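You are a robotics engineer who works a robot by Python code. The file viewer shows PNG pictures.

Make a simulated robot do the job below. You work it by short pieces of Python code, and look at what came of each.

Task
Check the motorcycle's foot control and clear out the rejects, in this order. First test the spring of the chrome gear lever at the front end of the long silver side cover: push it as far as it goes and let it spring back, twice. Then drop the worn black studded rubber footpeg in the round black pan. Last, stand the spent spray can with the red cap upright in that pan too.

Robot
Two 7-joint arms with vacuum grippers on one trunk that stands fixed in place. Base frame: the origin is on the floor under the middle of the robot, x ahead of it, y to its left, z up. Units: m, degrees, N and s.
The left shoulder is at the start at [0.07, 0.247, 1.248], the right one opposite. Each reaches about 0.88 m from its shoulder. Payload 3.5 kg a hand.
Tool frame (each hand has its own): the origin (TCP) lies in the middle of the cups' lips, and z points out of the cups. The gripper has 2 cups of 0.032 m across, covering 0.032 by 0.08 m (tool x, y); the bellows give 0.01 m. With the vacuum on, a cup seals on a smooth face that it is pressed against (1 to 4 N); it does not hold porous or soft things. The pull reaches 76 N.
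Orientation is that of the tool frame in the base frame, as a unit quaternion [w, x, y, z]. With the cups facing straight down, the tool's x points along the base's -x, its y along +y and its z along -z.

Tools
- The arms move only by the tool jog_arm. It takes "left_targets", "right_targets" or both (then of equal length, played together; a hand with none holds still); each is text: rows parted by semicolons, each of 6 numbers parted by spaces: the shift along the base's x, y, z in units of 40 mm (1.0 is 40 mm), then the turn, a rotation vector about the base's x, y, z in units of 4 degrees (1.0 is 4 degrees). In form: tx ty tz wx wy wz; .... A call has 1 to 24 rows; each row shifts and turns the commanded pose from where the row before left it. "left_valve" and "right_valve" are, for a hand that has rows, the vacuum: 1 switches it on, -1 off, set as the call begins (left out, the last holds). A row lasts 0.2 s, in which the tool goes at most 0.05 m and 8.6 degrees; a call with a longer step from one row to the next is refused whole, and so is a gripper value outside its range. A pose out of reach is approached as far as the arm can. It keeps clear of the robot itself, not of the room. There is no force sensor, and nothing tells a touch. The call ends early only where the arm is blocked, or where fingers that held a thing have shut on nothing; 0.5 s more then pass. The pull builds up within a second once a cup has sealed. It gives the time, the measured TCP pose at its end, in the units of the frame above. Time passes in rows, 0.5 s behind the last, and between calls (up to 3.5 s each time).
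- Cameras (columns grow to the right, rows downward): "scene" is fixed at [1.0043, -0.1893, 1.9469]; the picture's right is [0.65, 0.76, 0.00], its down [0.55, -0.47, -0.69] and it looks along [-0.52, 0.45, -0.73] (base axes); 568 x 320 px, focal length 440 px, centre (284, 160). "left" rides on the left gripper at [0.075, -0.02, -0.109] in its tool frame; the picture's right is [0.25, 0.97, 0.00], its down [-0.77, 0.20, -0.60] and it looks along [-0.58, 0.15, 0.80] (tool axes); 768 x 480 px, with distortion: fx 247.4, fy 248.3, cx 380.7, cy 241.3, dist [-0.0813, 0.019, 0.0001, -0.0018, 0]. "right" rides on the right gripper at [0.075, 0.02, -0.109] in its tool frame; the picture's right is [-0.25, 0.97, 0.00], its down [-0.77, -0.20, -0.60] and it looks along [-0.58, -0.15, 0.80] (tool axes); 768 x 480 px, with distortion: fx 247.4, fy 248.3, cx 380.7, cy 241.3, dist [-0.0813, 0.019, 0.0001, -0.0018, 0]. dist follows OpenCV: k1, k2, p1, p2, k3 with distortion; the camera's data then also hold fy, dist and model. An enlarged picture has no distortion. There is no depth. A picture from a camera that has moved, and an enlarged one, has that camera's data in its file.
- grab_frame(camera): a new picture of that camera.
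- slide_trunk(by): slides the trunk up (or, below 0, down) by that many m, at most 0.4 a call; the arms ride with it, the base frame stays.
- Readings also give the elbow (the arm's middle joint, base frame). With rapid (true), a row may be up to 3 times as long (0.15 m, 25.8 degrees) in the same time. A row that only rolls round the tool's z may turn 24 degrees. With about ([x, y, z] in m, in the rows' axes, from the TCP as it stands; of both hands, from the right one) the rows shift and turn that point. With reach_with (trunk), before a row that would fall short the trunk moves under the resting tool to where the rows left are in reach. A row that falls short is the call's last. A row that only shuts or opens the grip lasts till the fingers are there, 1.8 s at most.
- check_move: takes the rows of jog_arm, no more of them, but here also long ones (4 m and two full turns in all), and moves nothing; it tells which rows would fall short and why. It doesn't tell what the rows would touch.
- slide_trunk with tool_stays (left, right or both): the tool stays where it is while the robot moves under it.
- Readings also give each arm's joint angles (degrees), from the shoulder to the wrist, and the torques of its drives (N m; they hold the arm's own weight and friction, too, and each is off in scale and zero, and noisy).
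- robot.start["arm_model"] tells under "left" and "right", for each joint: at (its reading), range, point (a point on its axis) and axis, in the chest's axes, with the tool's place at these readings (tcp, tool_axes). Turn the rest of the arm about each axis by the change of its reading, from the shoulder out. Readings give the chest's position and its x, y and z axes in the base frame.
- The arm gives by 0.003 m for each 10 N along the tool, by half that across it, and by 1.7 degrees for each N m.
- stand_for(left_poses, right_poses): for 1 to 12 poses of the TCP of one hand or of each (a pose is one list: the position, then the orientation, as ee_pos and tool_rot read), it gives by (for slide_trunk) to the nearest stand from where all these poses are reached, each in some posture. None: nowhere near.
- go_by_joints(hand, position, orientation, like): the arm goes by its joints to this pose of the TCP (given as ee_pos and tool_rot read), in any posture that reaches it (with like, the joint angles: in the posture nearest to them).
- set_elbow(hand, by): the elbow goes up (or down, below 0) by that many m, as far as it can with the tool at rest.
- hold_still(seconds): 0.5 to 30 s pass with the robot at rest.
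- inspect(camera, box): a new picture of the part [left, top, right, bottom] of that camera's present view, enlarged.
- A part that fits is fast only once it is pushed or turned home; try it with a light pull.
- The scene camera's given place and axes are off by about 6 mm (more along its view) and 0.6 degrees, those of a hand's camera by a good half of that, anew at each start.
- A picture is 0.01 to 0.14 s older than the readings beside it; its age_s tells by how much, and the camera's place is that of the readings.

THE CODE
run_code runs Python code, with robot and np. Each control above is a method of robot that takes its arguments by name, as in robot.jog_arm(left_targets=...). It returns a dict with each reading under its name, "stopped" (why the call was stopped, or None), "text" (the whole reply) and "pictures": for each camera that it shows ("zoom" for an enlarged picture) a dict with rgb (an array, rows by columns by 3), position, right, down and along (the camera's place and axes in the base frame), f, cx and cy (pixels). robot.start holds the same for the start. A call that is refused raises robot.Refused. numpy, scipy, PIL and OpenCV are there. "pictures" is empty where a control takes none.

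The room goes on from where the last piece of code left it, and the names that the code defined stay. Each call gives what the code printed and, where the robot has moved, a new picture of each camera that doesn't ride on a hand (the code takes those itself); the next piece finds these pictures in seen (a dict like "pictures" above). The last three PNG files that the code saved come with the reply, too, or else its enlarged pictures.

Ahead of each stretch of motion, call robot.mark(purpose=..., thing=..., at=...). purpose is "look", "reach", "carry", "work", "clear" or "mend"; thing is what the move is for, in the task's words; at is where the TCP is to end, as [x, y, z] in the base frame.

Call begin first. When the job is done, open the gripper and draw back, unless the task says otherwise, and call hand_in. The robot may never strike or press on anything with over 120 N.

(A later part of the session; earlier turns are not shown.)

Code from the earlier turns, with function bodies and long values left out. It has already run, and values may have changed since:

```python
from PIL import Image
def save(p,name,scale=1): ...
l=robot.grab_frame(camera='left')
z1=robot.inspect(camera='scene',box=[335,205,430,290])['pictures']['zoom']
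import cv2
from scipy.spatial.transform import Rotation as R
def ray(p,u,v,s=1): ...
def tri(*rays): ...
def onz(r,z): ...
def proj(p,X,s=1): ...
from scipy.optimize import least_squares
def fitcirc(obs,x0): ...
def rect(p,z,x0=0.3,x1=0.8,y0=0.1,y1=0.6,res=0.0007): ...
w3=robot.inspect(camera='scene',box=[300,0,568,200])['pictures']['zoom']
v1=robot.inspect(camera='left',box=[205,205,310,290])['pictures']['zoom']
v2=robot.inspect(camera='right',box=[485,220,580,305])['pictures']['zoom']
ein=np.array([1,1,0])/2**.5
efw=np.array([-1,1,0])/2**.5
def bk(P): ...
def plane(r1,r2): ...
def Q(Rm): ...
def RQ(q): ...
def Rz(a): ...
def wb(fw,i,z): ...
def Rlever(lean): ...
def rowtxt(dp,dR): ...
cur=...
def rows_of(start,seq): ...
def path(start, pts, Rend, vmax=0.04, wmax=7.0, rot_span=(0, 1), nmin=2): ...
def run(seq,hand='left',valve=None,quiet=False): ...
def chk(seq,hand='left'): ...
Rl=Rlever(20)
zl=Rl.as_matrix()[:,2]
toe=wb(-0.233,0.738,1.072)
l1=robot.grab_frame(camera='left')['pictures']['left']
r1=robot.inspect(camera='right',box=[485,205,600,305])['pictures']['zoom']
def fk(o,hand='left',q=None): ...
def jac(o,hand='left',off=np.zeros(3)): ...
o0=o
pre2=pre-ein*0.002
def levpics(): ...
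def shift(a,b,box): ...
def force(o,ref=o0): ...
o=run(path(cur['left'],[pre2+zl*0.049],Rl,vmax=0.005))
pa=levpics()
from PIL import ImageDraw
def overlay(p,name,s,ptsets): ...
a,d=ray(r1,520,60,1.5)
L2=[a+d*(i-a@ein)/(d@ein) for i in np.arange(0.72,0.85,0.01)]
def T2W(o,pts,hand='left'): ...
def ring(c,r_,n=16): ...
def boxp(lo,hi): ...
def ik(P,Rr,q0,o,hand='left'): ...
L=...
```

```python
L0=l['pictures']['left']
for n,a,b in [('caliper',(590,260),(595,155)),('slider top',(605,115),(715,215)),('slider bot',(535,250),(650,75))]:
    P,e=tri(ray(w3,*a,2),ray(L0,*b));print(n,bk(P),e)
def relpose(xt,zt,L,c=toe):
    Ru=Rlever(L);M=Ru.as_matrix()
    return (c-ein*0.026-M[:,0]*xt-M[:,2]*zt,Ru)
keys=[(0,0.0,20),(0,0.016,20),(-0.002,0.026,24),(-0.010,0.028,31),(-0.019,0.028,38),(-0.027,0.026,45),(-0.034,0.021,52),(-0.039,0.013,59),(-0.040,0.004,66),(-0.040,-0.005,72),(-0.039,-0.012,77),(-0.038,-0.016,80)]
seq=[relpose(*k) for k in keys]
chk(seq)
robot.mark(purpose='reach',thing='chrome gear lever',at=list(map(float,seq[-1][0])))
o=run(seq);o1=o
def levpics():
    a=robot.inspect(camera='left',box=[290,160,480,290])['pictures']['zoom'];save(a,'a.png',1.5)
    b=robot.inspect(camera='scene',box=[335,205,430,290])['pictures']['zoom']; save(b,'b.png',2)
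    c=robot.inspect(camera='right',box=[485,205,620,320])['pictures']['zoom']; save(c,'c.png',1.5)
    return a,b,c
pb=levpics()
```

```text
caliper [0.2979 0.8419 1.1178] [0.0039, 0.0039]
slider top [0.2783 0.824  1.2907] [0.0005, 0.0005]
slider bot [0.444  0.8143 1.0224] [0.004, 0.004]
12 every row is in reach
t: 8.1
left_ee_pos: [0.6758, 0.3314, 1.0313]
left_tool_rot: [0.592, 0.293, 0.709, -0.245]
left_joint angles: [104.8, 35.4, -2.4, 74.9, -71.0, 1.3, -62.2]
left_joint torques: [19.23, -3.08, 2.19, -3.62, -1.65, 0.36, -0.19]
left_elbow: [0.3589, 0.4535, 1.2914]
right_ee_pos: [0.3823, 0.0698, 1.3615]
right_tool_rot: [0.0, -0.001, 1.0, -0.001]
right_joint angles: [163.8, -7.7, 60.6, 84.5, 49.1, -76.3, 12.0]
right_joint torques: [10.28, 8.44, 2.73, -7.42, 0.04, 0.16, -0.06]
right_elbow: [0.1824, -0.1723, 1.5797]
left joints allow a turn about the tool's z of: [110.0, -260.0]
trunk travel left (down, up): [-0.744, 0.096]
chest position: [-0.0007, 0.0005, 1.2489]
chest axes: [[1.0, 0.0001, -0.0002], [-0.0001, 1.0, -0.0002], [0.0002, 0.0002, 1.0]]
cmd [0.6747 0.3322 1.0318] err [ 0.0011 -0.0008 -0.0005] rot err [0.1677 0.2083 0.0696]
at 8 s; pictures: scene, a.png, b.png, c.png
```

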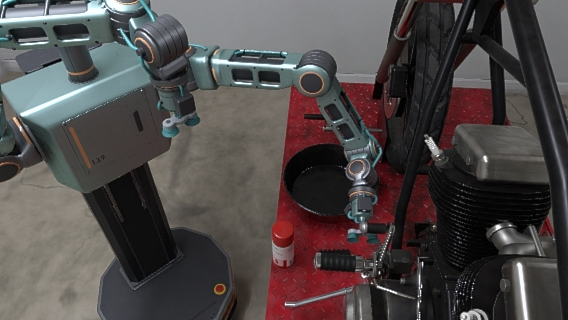

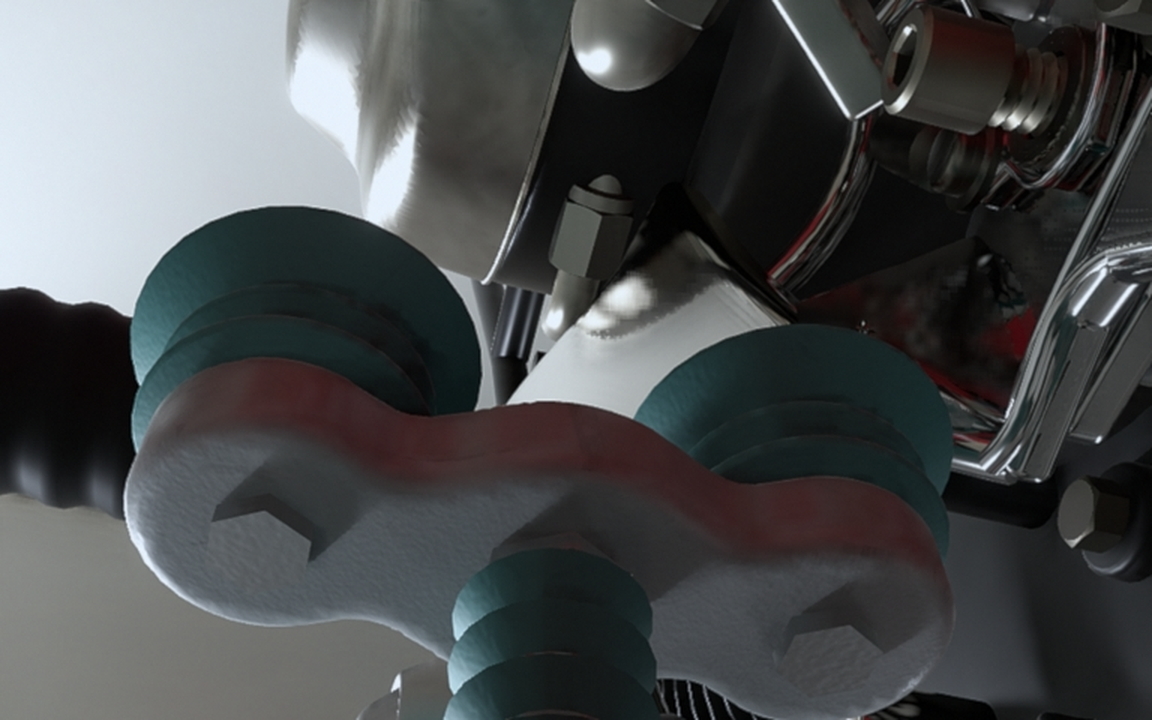

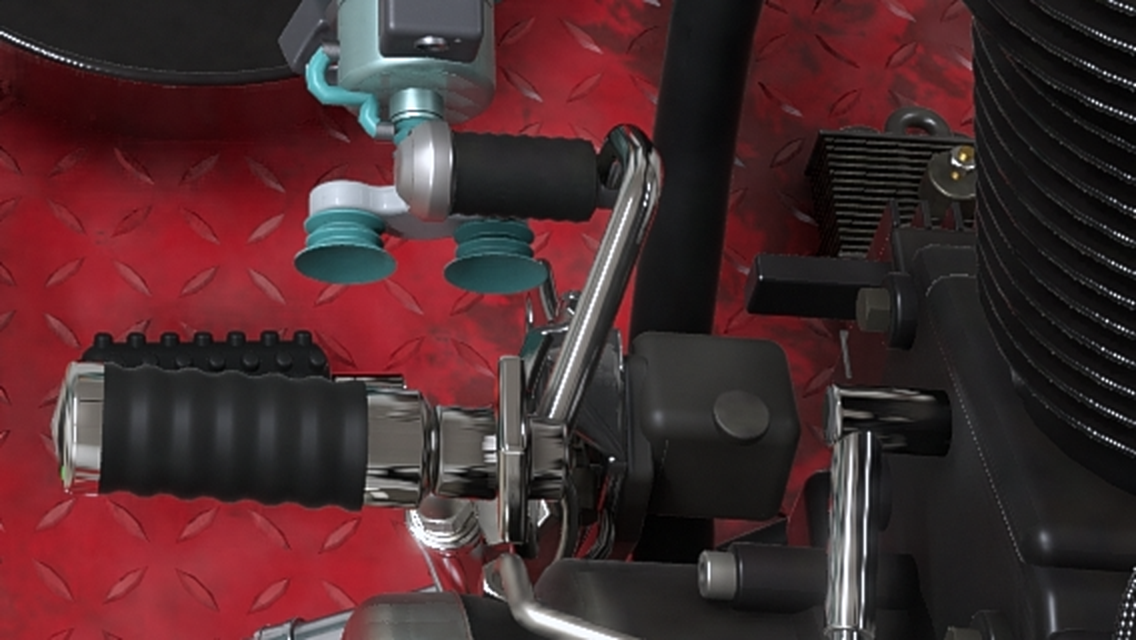

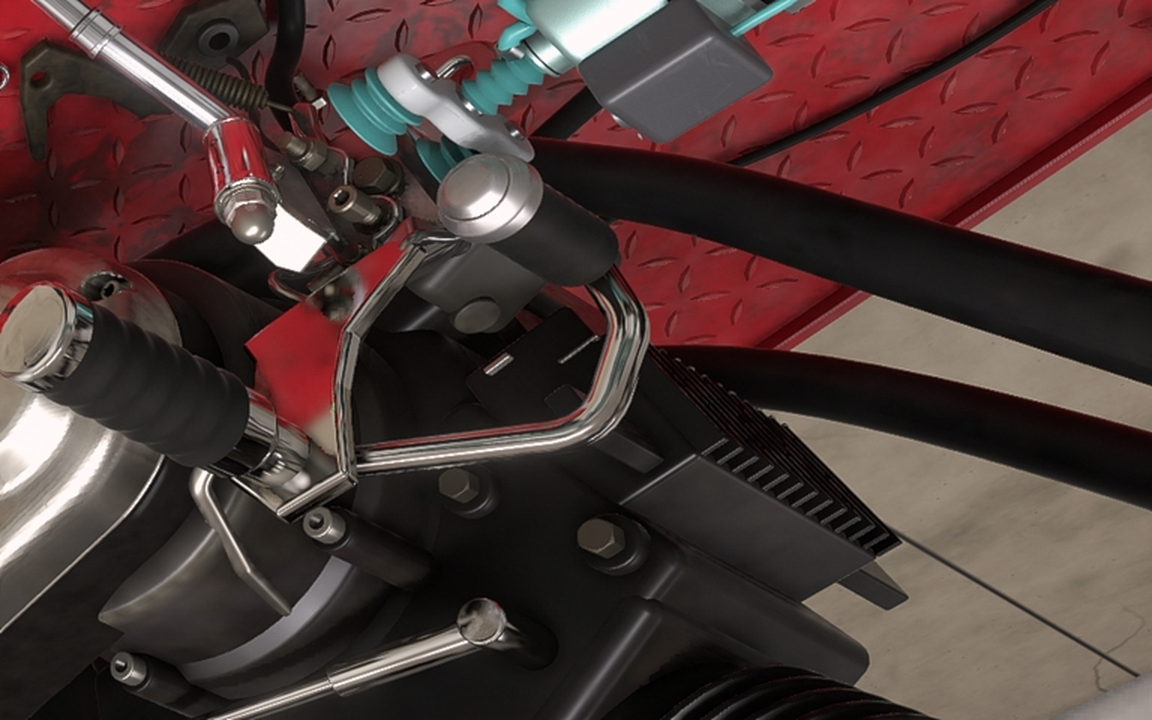

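```python
und=cur['left'][0].copy();Ru=cur['left'][1]
def fup(o,ref):
    J=jac(o,off=ein*0.024+efw*0.015)@np.array([0,0,1.]);d=np.array(o['left_joint torques'])-np.array(ref['left_joint torques'])
    return float(J@d/(J@J))
robot.mark(purpose='work',thing='chrome gear lever',at=list(map(float,und+[0,0,0.05])))
o=run(path(cur['left'],[und+[0,0,0.026]+efw*0.002],Ru,vmax=0.01))
print('F',fup(o,o1))
pc=levpics()
```

```text
t: 9.1
left_ee_pos: [0.6722, 0.3331, 1.0541]
left_tool_rot: [0.592, 0.292, 0.71, -0.245]
left_joint angles: [109.3, 35.5, -4.5, 78.2, -70.3, 0.8, -61.9]
left_joint torques: [24.05, -3.7, 4.61, -5.56, -3.07, 1.25, -0.08]
left_elbow: [0.353, 0.458, 1.3153]
right_ee_pos: [0.3823, 0.0694, 1.3621]
right_tool_rot: [0.0, -0.001, 1.0, -0.002]
right_joint angles: [163.8, -7.7, 60.5, 84.4, 49.0, -76.3, 12.0]
right_joint torques: [10.98, 8.57, 2.66, -7.16, 0.08, 0.11, -0.11]
right_elbow: [0.1824, -0.1723, 1.5797]
left joints allow a turn about the tool's z of: [110.0, -260.0]
trunk travel left (down, up): [-0.744, 0.096]
chest position: [-0.0004, 0.001, 1.2488]
chest axes: [[1.0, 0.0001, -0.0005], [-0.0001, 1.0, -0.0007], [0.0005, 0.0007, 1.0]]
cmd [0.6733 0.3336 1.0578] err [-0.0011 -0.0005 -0.0037] rot err [0.1277 0.3044 0.1842]
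F 8.103532864112816
at 9 s; pictures: scene, a.png, b.png, c.png
```

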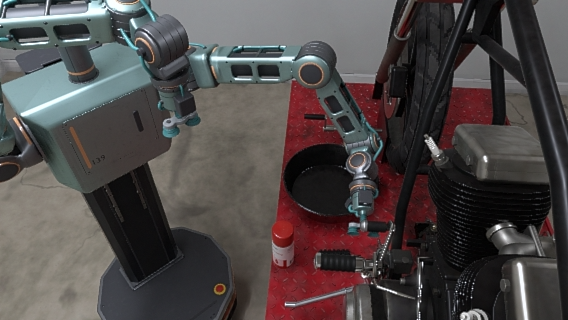

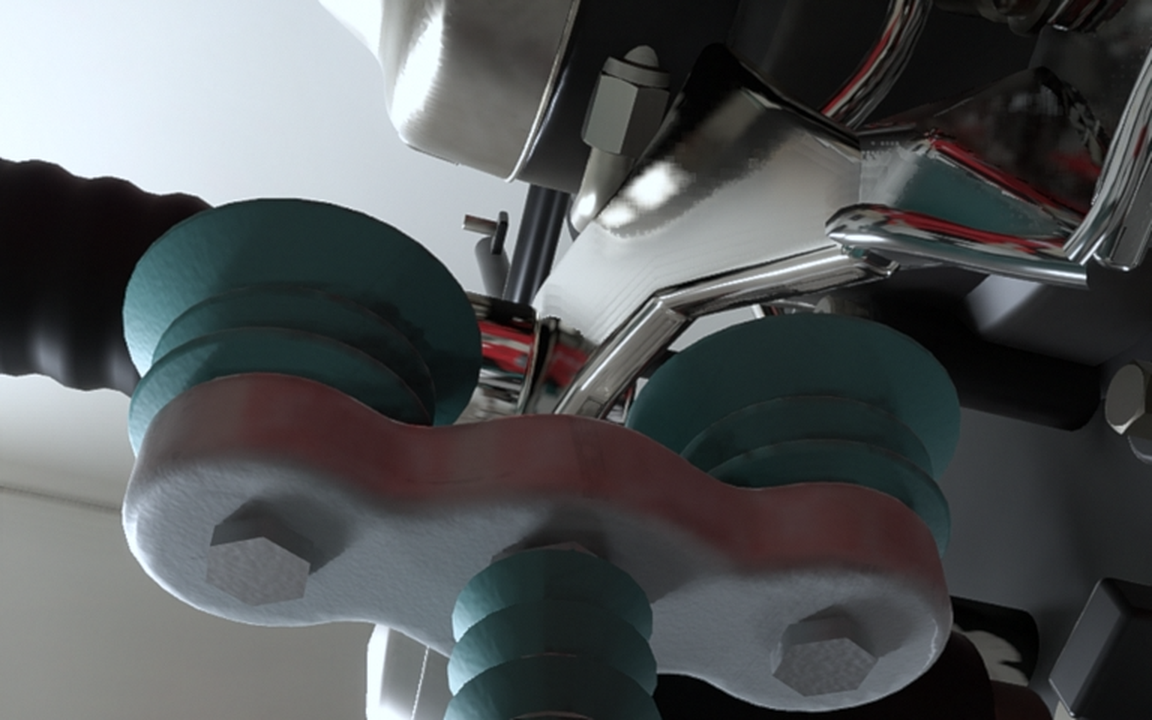

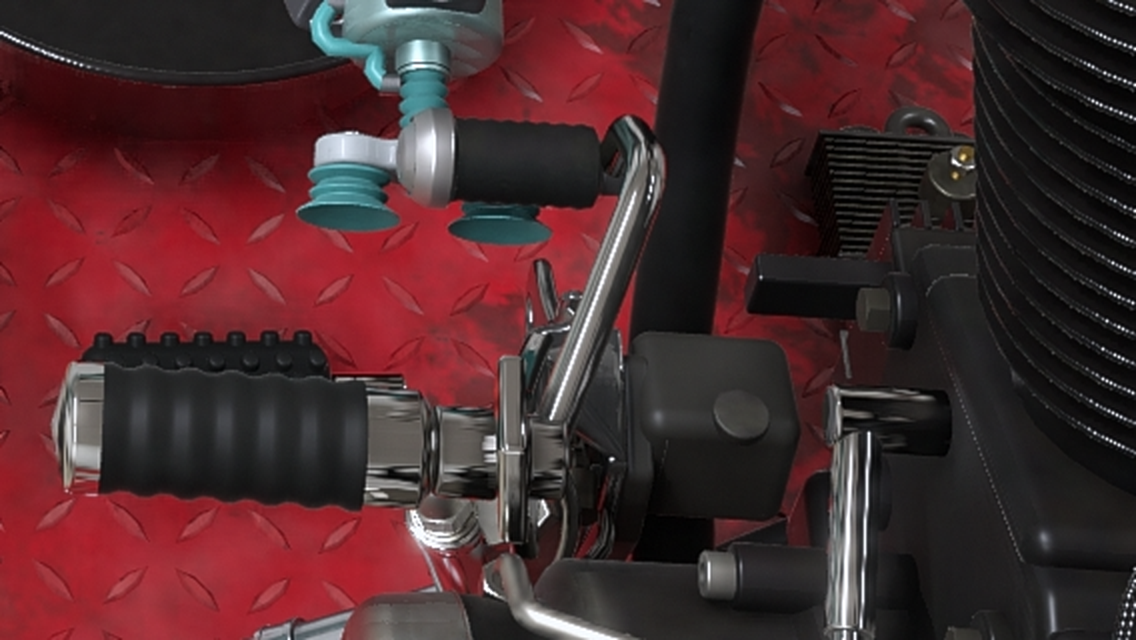

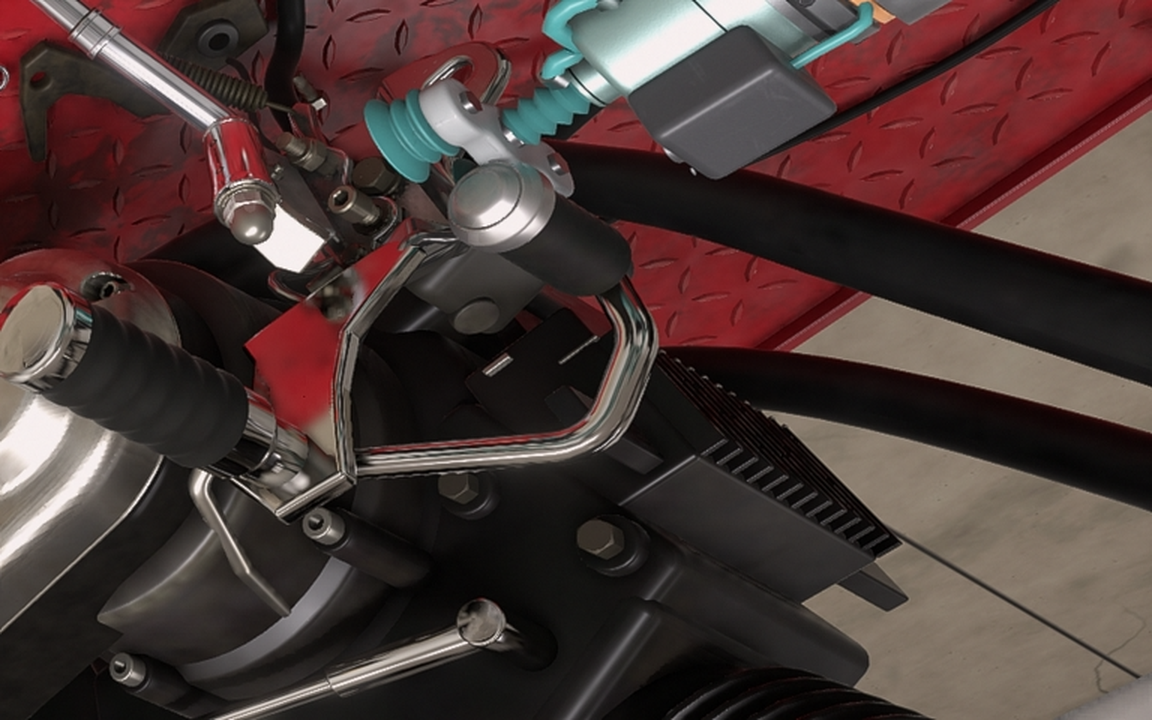

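```python
piv=wb(-0.341,0.7148,1.098);cap0=wb(-0.2343,0.7148,1.0702)
def levang(b):
    A=cv2.cvtColor(z1['rgb'],cv2.COLOR_RGB2GRAY);B=cv2.cvtColor(b['rgb'],cv2.COLOR_RGB2GRAY)
    def ext(G,im):
        m=(im[:,245:285].max(2)<75).mean(1)>0.8
        idx=np.where(m[:130])[0];runs=np.split(idx,np.where(np.diff(idx)>1)[0]+1);r_=max(runs,key=len)
        return r_[0],r_[-1]
    e0=ext(A,z1['rgb']);e1=ext(B,b['rgb'])
    an=np.arange(-5,45,0.1);P=piv+R.from_rotvec(np.outer(np.radians(an),ein)).apply(cap0-piv)
    dv=proj(z1,P)[:,1]-proj(z1,cap0)[0,1]
    return e0,e1,round(float(an[np.argmin(np.abs(dv-(np.mean(e1)-np.mean(e0))))]),1)
print(levang(pb[1]),levang(pc[1]))
o=run(path(cur['left'],[und+[0,0,0.048]+efw*0.007],Ru,vmax=0.01))
print('F',fup(o,o1))
pd=levpics();print(levang(pd[1]))
```

```text
((np.int64(69), np.int64(107)), (np.int64(69), np.int64(109)), -0.4) ((np.int64(69), np.int64(107)), (np.int64(62), np.int64(102)), 2.6)
t: 10.2
left_ee_pos: [0.6686, 0.3369, 1.0712]
left_tool_rot: [0.59, 0.292, 0.712, -0.247]
left_joint angles: [113.1, 35.8, -6.3, 80.9, -70.0, 0.0, -61.6]
left_joint torques: [30.36, -4.4, 7.4, -8.03, -4.96, 2.23, -0.11]
left_elbow: [0.3481, 0.4589, 1.3347]
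right_ee_pos: [0.3842, 0.07, 1.3616]
right_tool_rot: [-0.001, 0.0, 1.0, -0.002]
right_joint angles: [163.9, -7.7, 60.5, 84.4, 49.0, -76.3, 12.0]
right_joint torques: [10.35, 8.68, 2.68, -6.89, 0.07, 0.14, -0.1]
right_elbow: [0.1824, -0.1723, 1.5797]
left joints allow a turn about the tool's z of: [110.0, -260.0]
trunk travel left (down, up): [-0.744, 0.096]
chest position: [0.0023, 0.0016, 1.2481]
chest axes: [[1.0, -0.0001, -0.0017], [0.0001, 1.0, -0.0008], [0.0017, 0.0008, 1.0]]
cmd [0.6697 0.3372 1.0798] err [-0.0011 -0.0003 -0.0086] rot err [0.089  0.6695 0.0589]
F 18.571681615720472
((np.int64(69), np.int64(107)), (np.int64(45), np.int64(86)), 10.5)
at 10 s; pictures: scene, a.png, b.png, c.png
```

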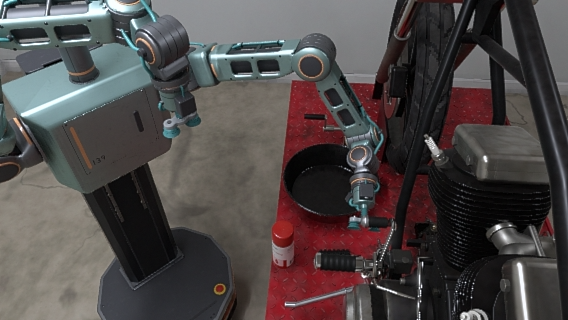

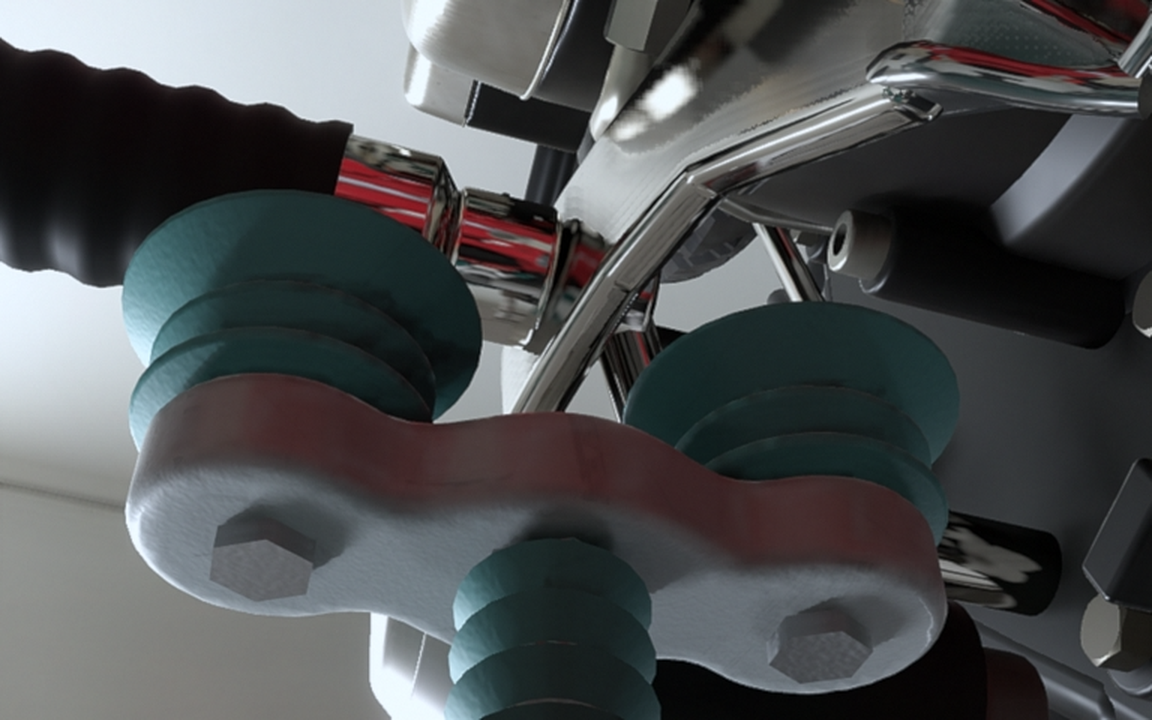

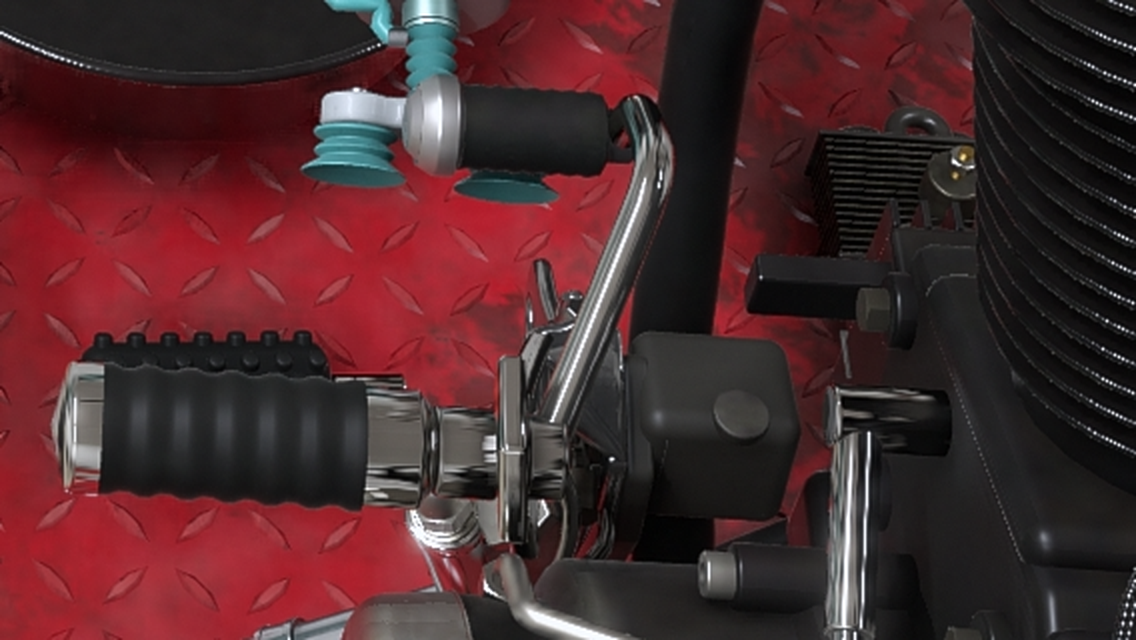

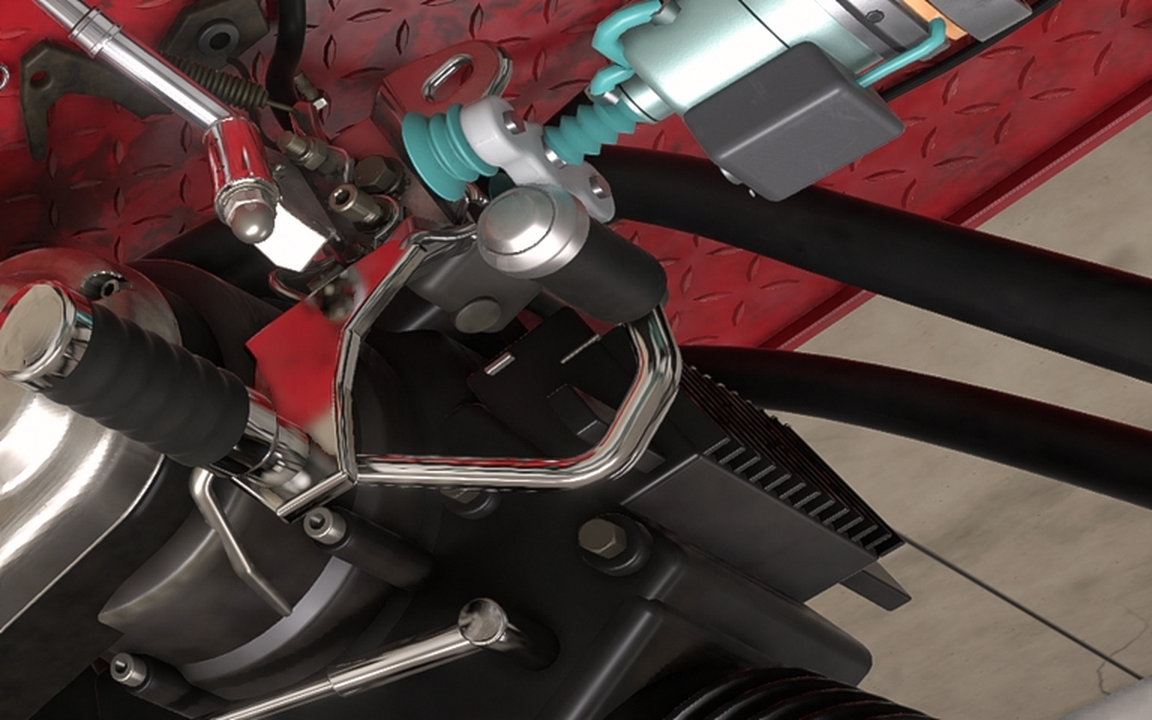

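```python
o=run(path(cur['left'],[und+[0,0,0.063]+efw*0.008],Ru,vmax=0.008))
print('F',fup(o,o1))
pe=levpics();print(levang(pe[1]))
```

```text
t: 11.3
left_ee_pos: [0.6704, 0.3409, 1.0829]
left_tool_rot: [0.586, 0.289, 0.714, -0.249]
left_joint angles: [115.5, 35.8, -7.4, 82.1, -69.3, -0.6, -60.5]
left_joint torques: [35.36, -6.67, 10.07, -9.3, -7.11, 2.82, -0.36]
left_elbow: [0.3418, 0.4582, 1.3445]
right_ee_pos: [0.3857, 0.0703, 1.3603]
right_tool_rot: [-0.002, -0.002, 1.0, -0.001]
right_joint angles: [163.9, -7.7, 60.5, 84.4, 49.0, -76.3, 12.0]
right_joint torques: [10.67, 9.01, 2.6, -7.16, 0.05, 0.14, -0.09]
right_elbow: [0.1824, -0.1723, 1.5797]
left joints allow a turn about the tool's z of: [110.0, -260.0]
trunk travel left (down, up): [-0.744, 0.096]
chest position: [0.002, 0.002, 1.2471]
chest axes: [[1.0, 0.0001, -0.0026], [-0.0001, 1.0, -0.0016], [0.0026, 0.0016, 1.0]]
cmd [0.669  0.3379 1.0948] err [ 0.0014  0.003  -0.0119] rot err [-0.0866  1.283   0.1206]
F 27.202170959623917
((np.int64(69), np.int64(107)), (np.int64(36), np.int64(78)), 15.0)
at 11 s; pictures: scene, a.png, b.png, c.png
```

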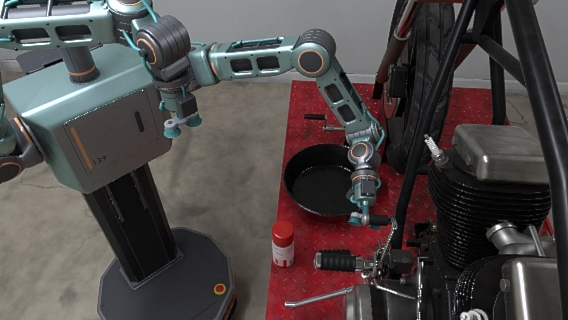

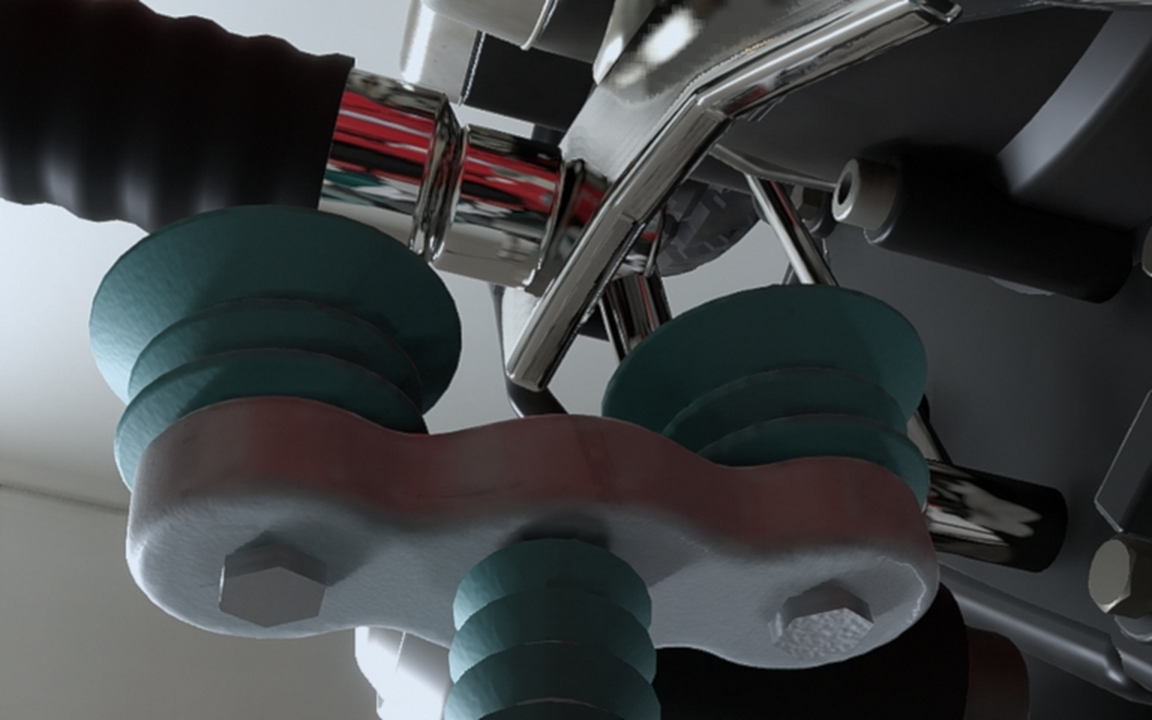

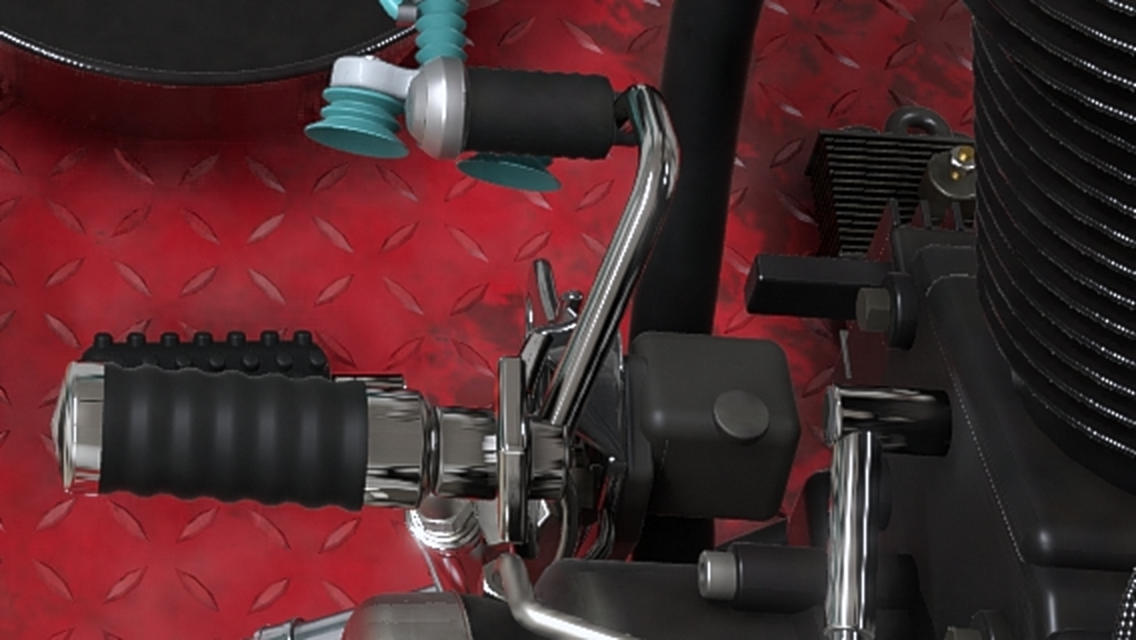

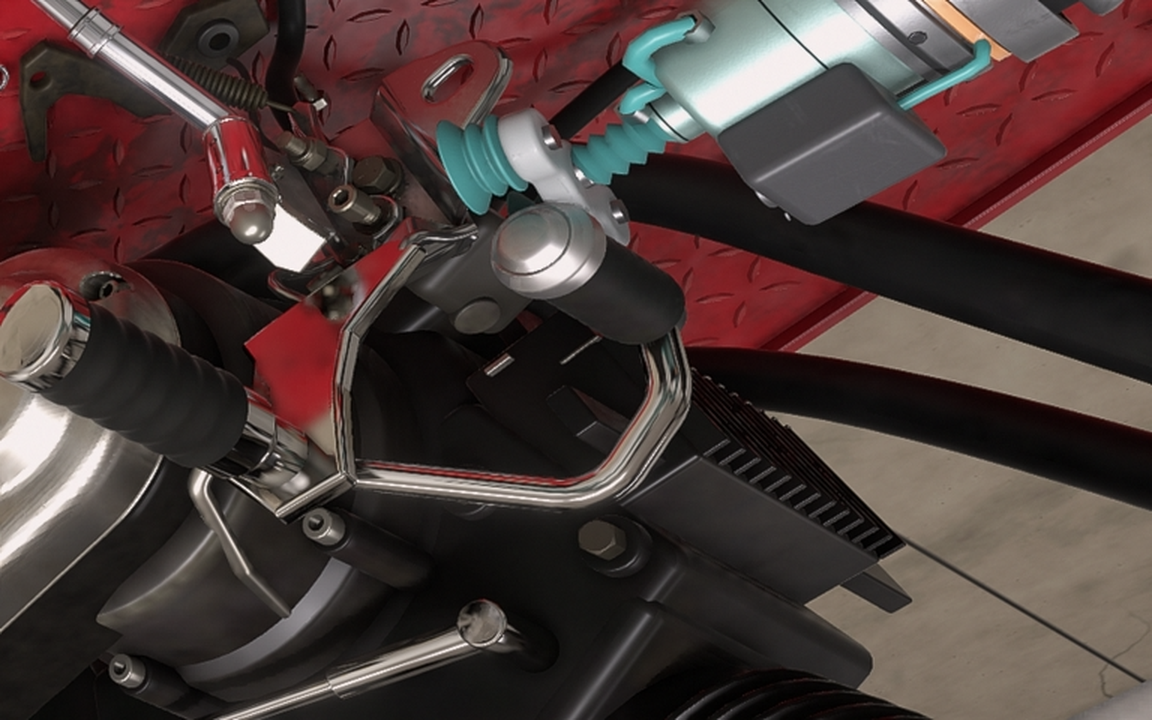

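```python
o=run(path(cur['left'],[und+[0,0,0.071]+efw*0.007],Rlever(83),vmax=0.006))
print('F',fup(o,o1))
pf=levpics();print(levang(pf[1]))
print(shift(pe[1],pf[1],(240,28,345,75)))
```

```text
t: 12.1
left_ee_pos: [0.6707, 0.3399, 1.0843]
left_tool_rot: [0.598, 0.28, 0.705, -0.26]
left_joint angles: [114.6, 38.8, -3.1, 82.3, -68.1, -2.4, -62.0]
left_joint torques: [44.7, -6.3, 16.35, -11.03, -10.74, 4.04, -0.82]
left_elbow: [0.3349, 0.4746, 1.3344]
right_ee_pos: [0.3866, 0.0718, 1.3607]
right_tool_rot: [-0.002, -0.001, 1.0, -0.001]
right_joint angles: [163.9, -7.7, 60.5, 84.4, 49.0, -76.4, 12.0]
right_joint torques: [10.93, 8.41, 2.36, -7.29, -0.01, 0.06, -0.14]
right_elbow: [0.1824, -0.1723, 1.5797]
left joints allow a turn about the tool's z of: [110.0, -260.0]
trunk travel left (down, up): [-0.744, 0.096]
chest position: [0.0041, 0.0035, 1.2474]
chest axes: [[1.0, 0.0, -0.004], [0.0, 1.0, -0.0026], [0.004, 0.0026, 1.0]]
cmd [0.6697 0.3372 1.1028] err [ 0.001   0.0027 -0.0185] rot err [-0.1283  2.4429  0.0902]
F 42.8059111308555
((np.int64(69), np.int64(107)), (np.int64(36), np.int64(78)), 15.0)
(0.9928763670343376, array([-0.1108, -0.2928]))
at 12 s; pictures: scene, a.png, b.png, c.png
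```

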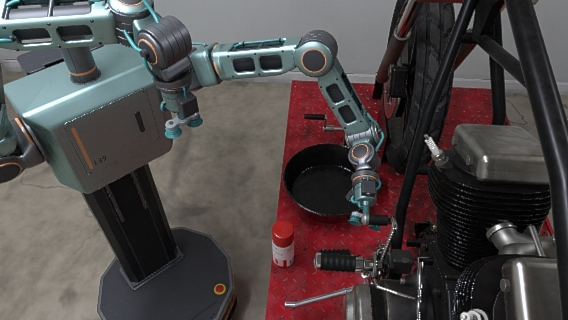

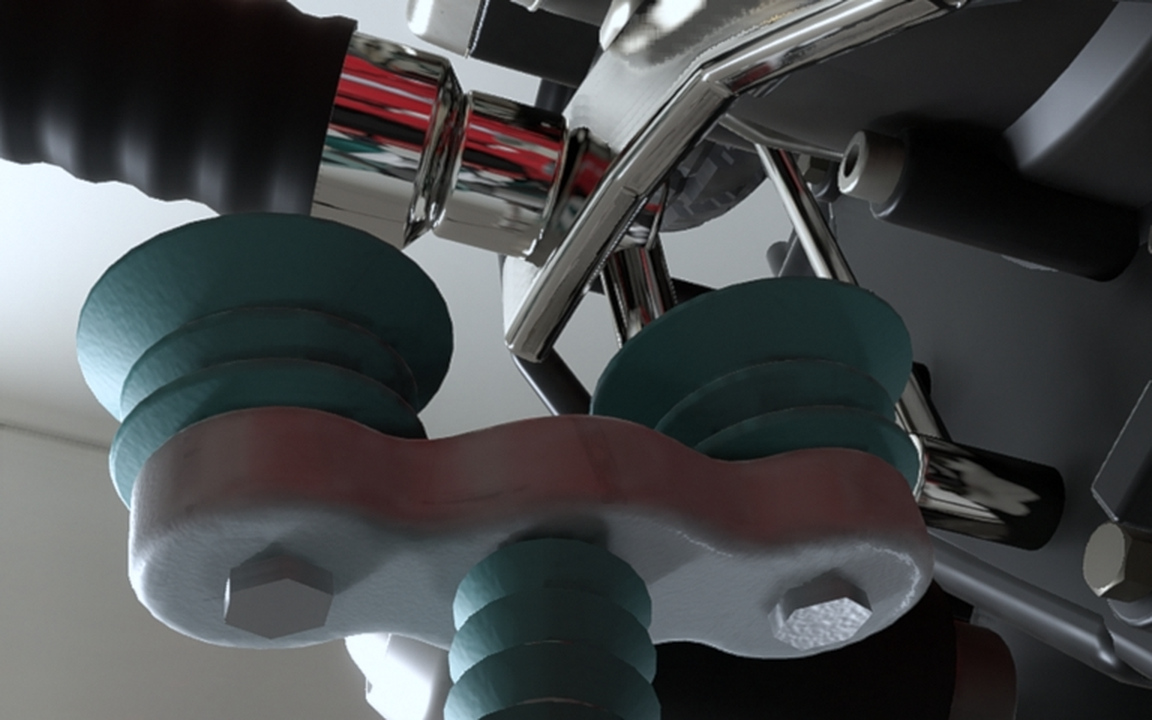

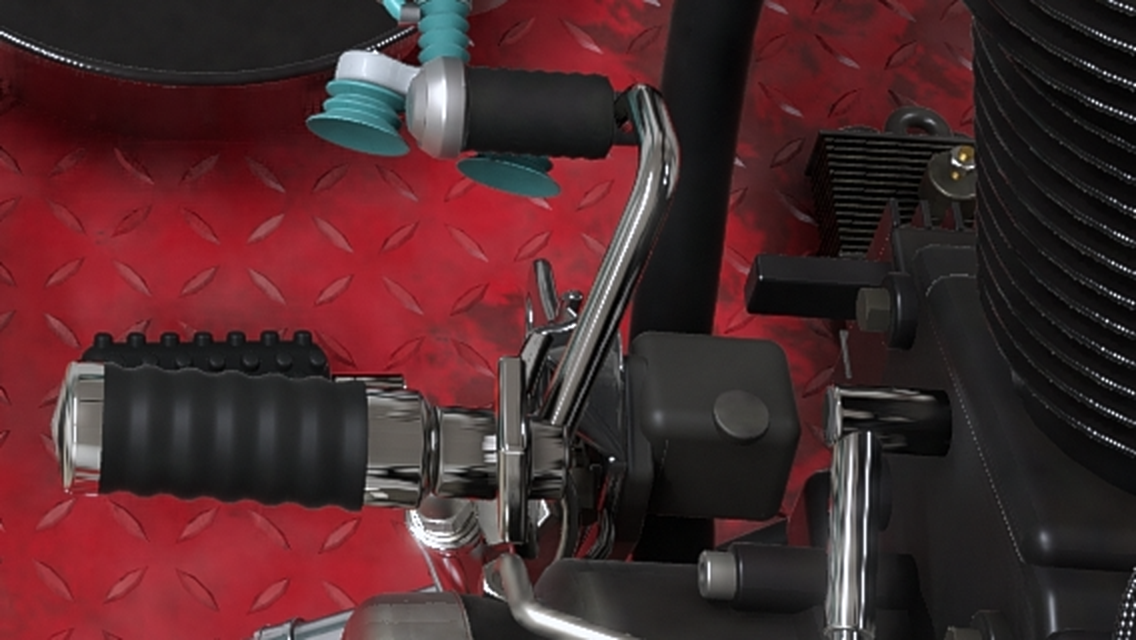

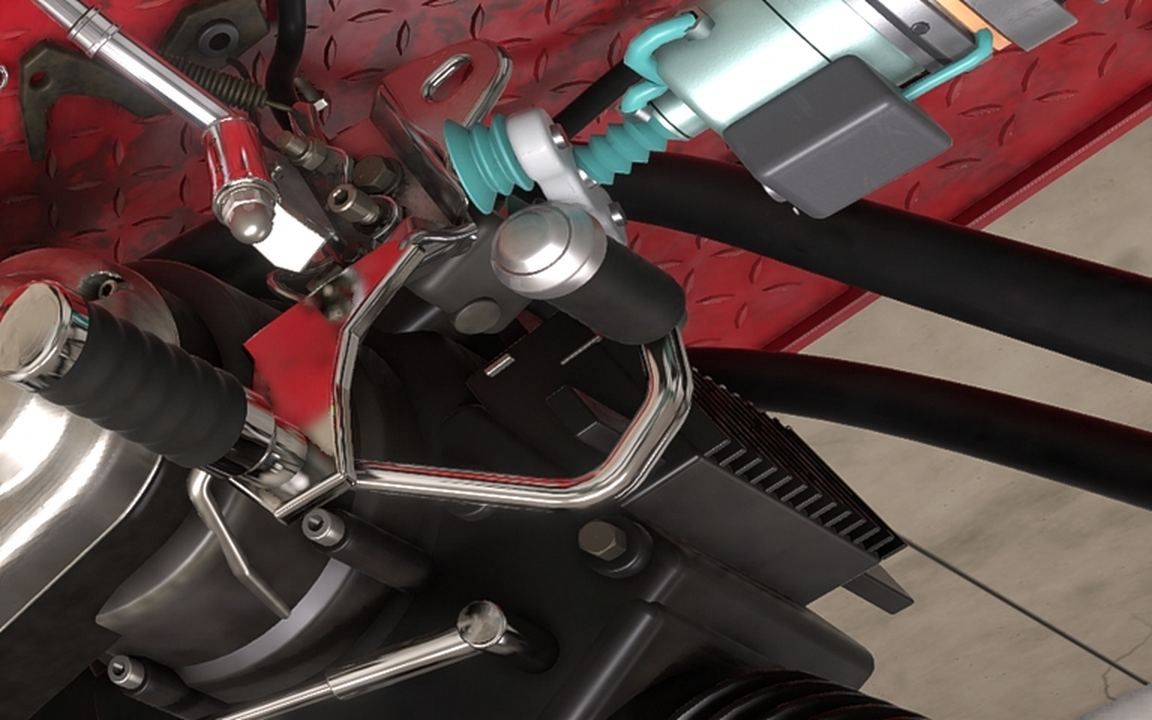

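```python
robot.mark(purpose='work',thing='chrome gear lever (let it spring back)',at=list(map(float,und)))
o=run(path(cur['left'],[und+[0,0,0.03]+efw*0.004,und+[0,0,0.002]],Ru,vmax=0.03))
print('F',fup(o,o1))
pg=levpics();print(levang(pg[1]),shift(z1,pg[1],(200,88,240,110)))
```

```text
t: 13.5
left_ee_pos: [0.6751, 0.3314, 1.0333]
left_tool_rot: [0.594, 0.293, 0.707, -0.248]
left_joint angles: [105.1, 37.2, 0.5, 75.9, -68.8, -0.6, -63.7]
left_joint torques: [19.94, -3.74, 2.34, -2.93, -1.52, 0.31, -0.17]
left_elbow: [0.3552, 0.4633, 1.292]
right_ee_pos: [0.3827, 0.0681, 1.361]
right_tool_rot: [0.0, -0.001, 1.0, 0.0]
right_joint angles: [163.8, -7.6, 60.7, 84.6, 49.1, -76.1, 12.1]
right_joint torques: [10.92, 8.52, 2.45, -7.31, 0.04, 0.04, -0.14]
right_elbow: [0.1845, -0.1724, 1.5813]
left joints allow a turn about the tool's z of: [110.0, -270.0]
trunk travel left (down, up): [-0.744, 0.096]
chest position: [0.0006, 0.001, 1.2483]
chest axes: [[1.0, -0.0002, -0.0002], [0.0002, 1.0, -0.0004], [0.0002, 0.0004, 1.0]]
cmd [0.6747 0.3322 1.0338] err [ 0.0004 -0.0008 -0.0005] rot err [-0.1993  0.0107 -0.1454]
F 0.5872214389030812
((np.int64(69), np.int64(107)), (np.int64(69), np.int64(109)), -0.4) (0.9642735732077106, array([ 0.5362, -0.0175]))
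at 14 s; pictures: scene, a.png, b.png, c.png
```

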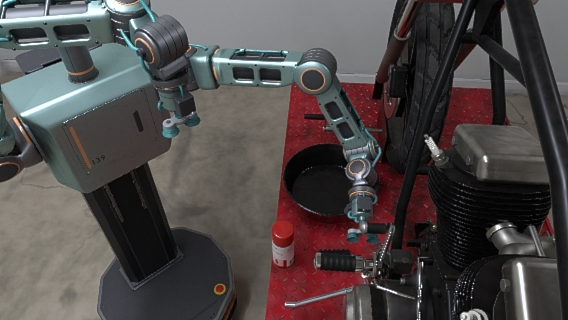

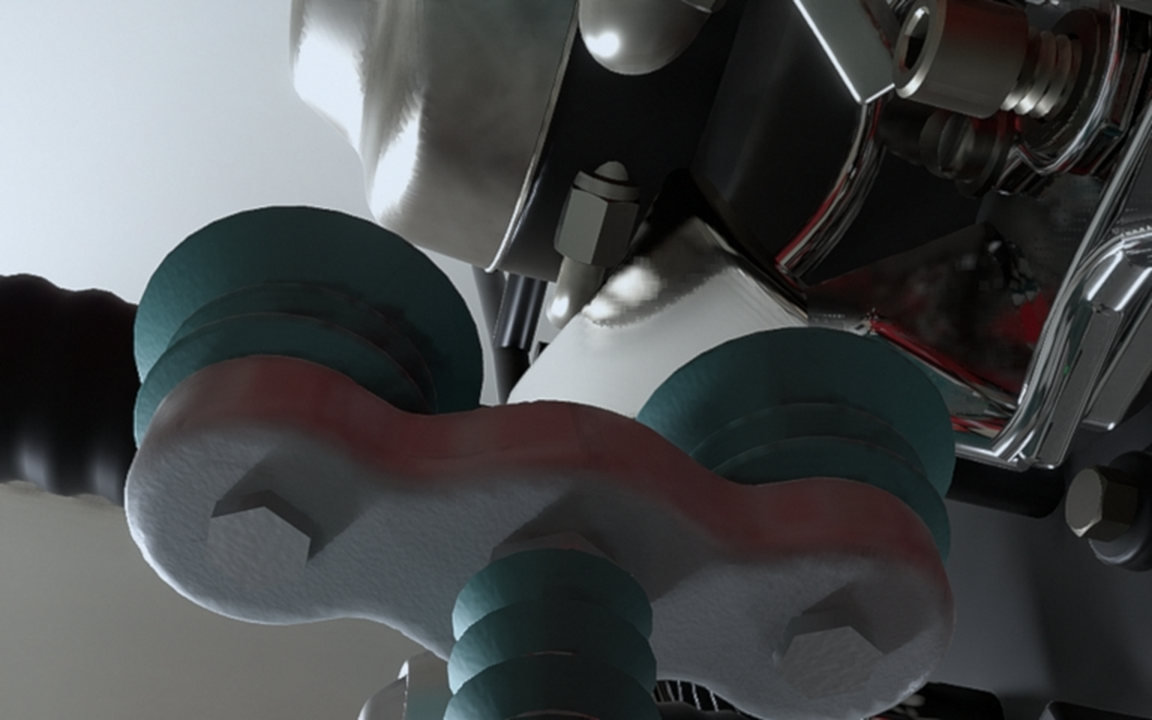

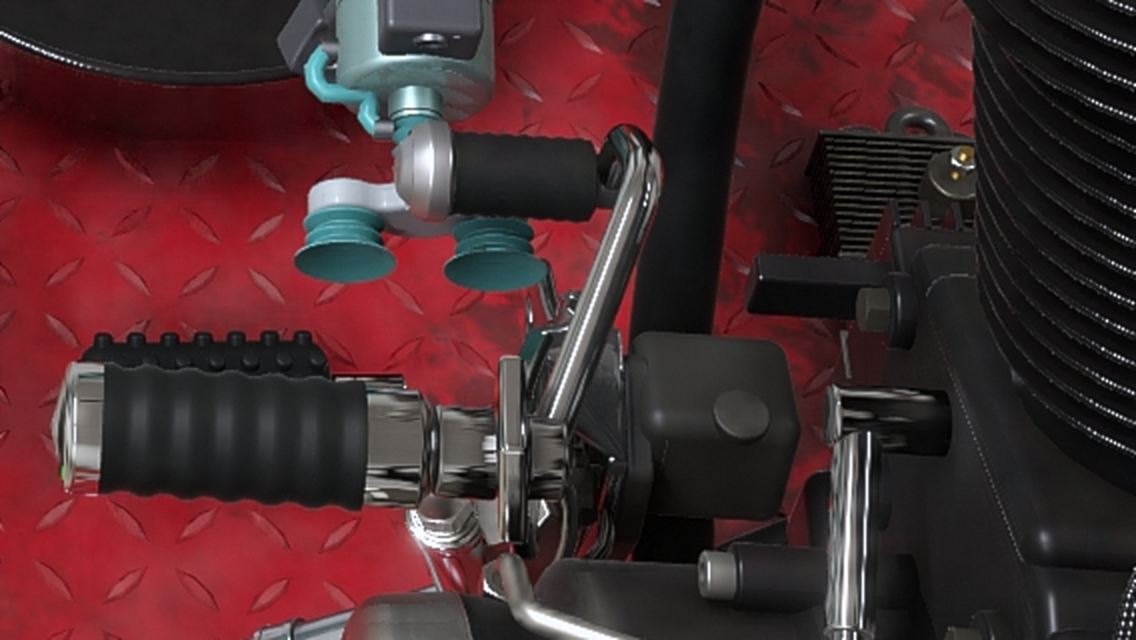

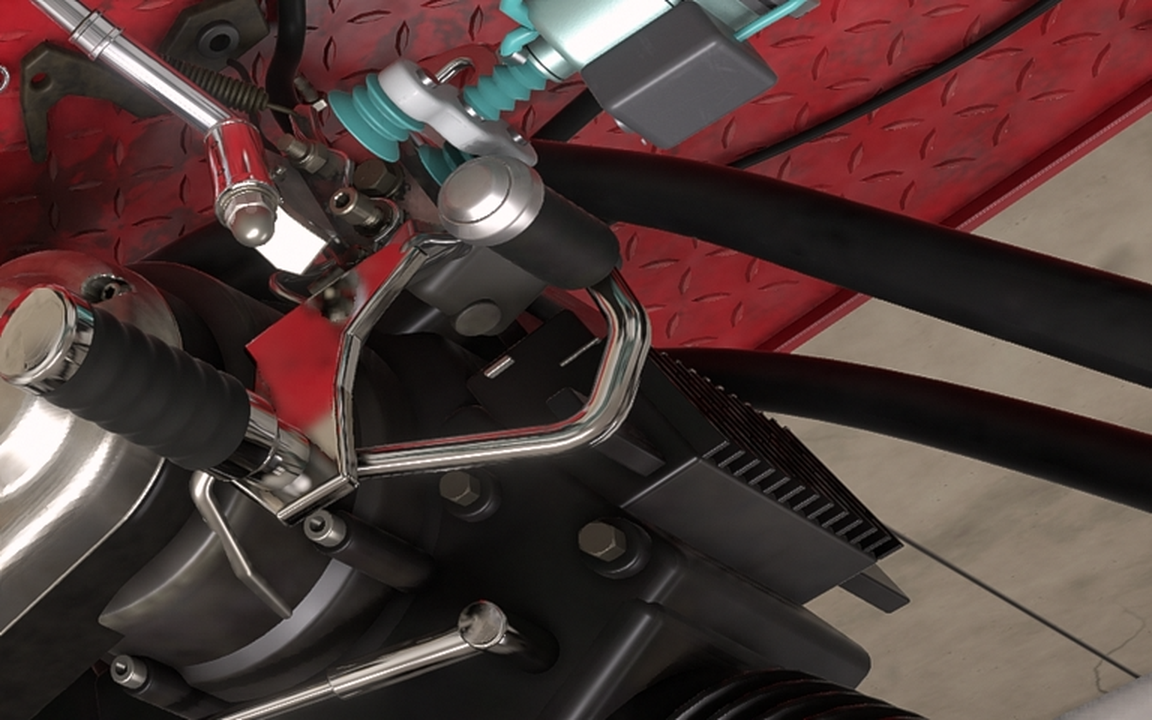

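```python
top=und+[0,0,0.067]+efw*0.007
robot.mark(purpose='work',thing='chrome gear lever',at=list(map(float,top)))
o=run(path(cur['left'],[und+[0,0,0.035]+efw*0.004,top],Ru,vmax=0.014))
print('F',fup(o,o1))
ph=levpics();print(levang(ph[1]),shift(pf[1],ph[1],(240,28,345,75)))
```

```text
t: 15.1
left_ee_pos: [0.6699, 0.3385, 1.0836]
left_tool_rot: [0.587, 0.287, 0.715, -0.25]
left_joint angles: [116.0, 37.8, -4.5, 83.1, -66.5, -2.5, -62.0]
left_joint torques: [39.73, -6.97, 12.93, -10.42, -8.39, 3.48, -0.4]
left_elbow: [0.3362, 0.4648, 1.341]
right_ee_pos: [0.386, 0.0709, 1.3605]
right_tool_rot: [-0.002, 0.0, 1.0, -0.001]
right_joint angles: [163.9, -7.7, 60.5, 84.5, 49.1, -76.3, 12.0]
right_joint torques: [11.24, 8.41, 2.6, -7.36, 0.03, 0.01, -0.14]
right_elbow: [0.1824, -0.1734, 1.579]
left joints allow a turn about the tool's z of: [110.0, -260.0]
trunk travel left (down, up): [-0.744, 0.096]
chest position: [0.0033, 0.0027, 1.2475]
chest axes: [[1.0, 0.0, -0.003], [0.0, 1.0, -0.0018], [0.003, 0.0018, 1.0]]
cmd [0.6697 0.3372 1.0988] err [ 0.0002  0.0013 -0.0152] rot err [-0.309   1.3587  0.2764]
F 34.3788242575241
((np.int64(69), np.int64(107)), (np.int64(36), np.int64(78)), 15.0) (0.9945940835883667, array([0.126 , 0.1035]))
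at 15 s; pictures: scene, a.png, b.png, c.png
```

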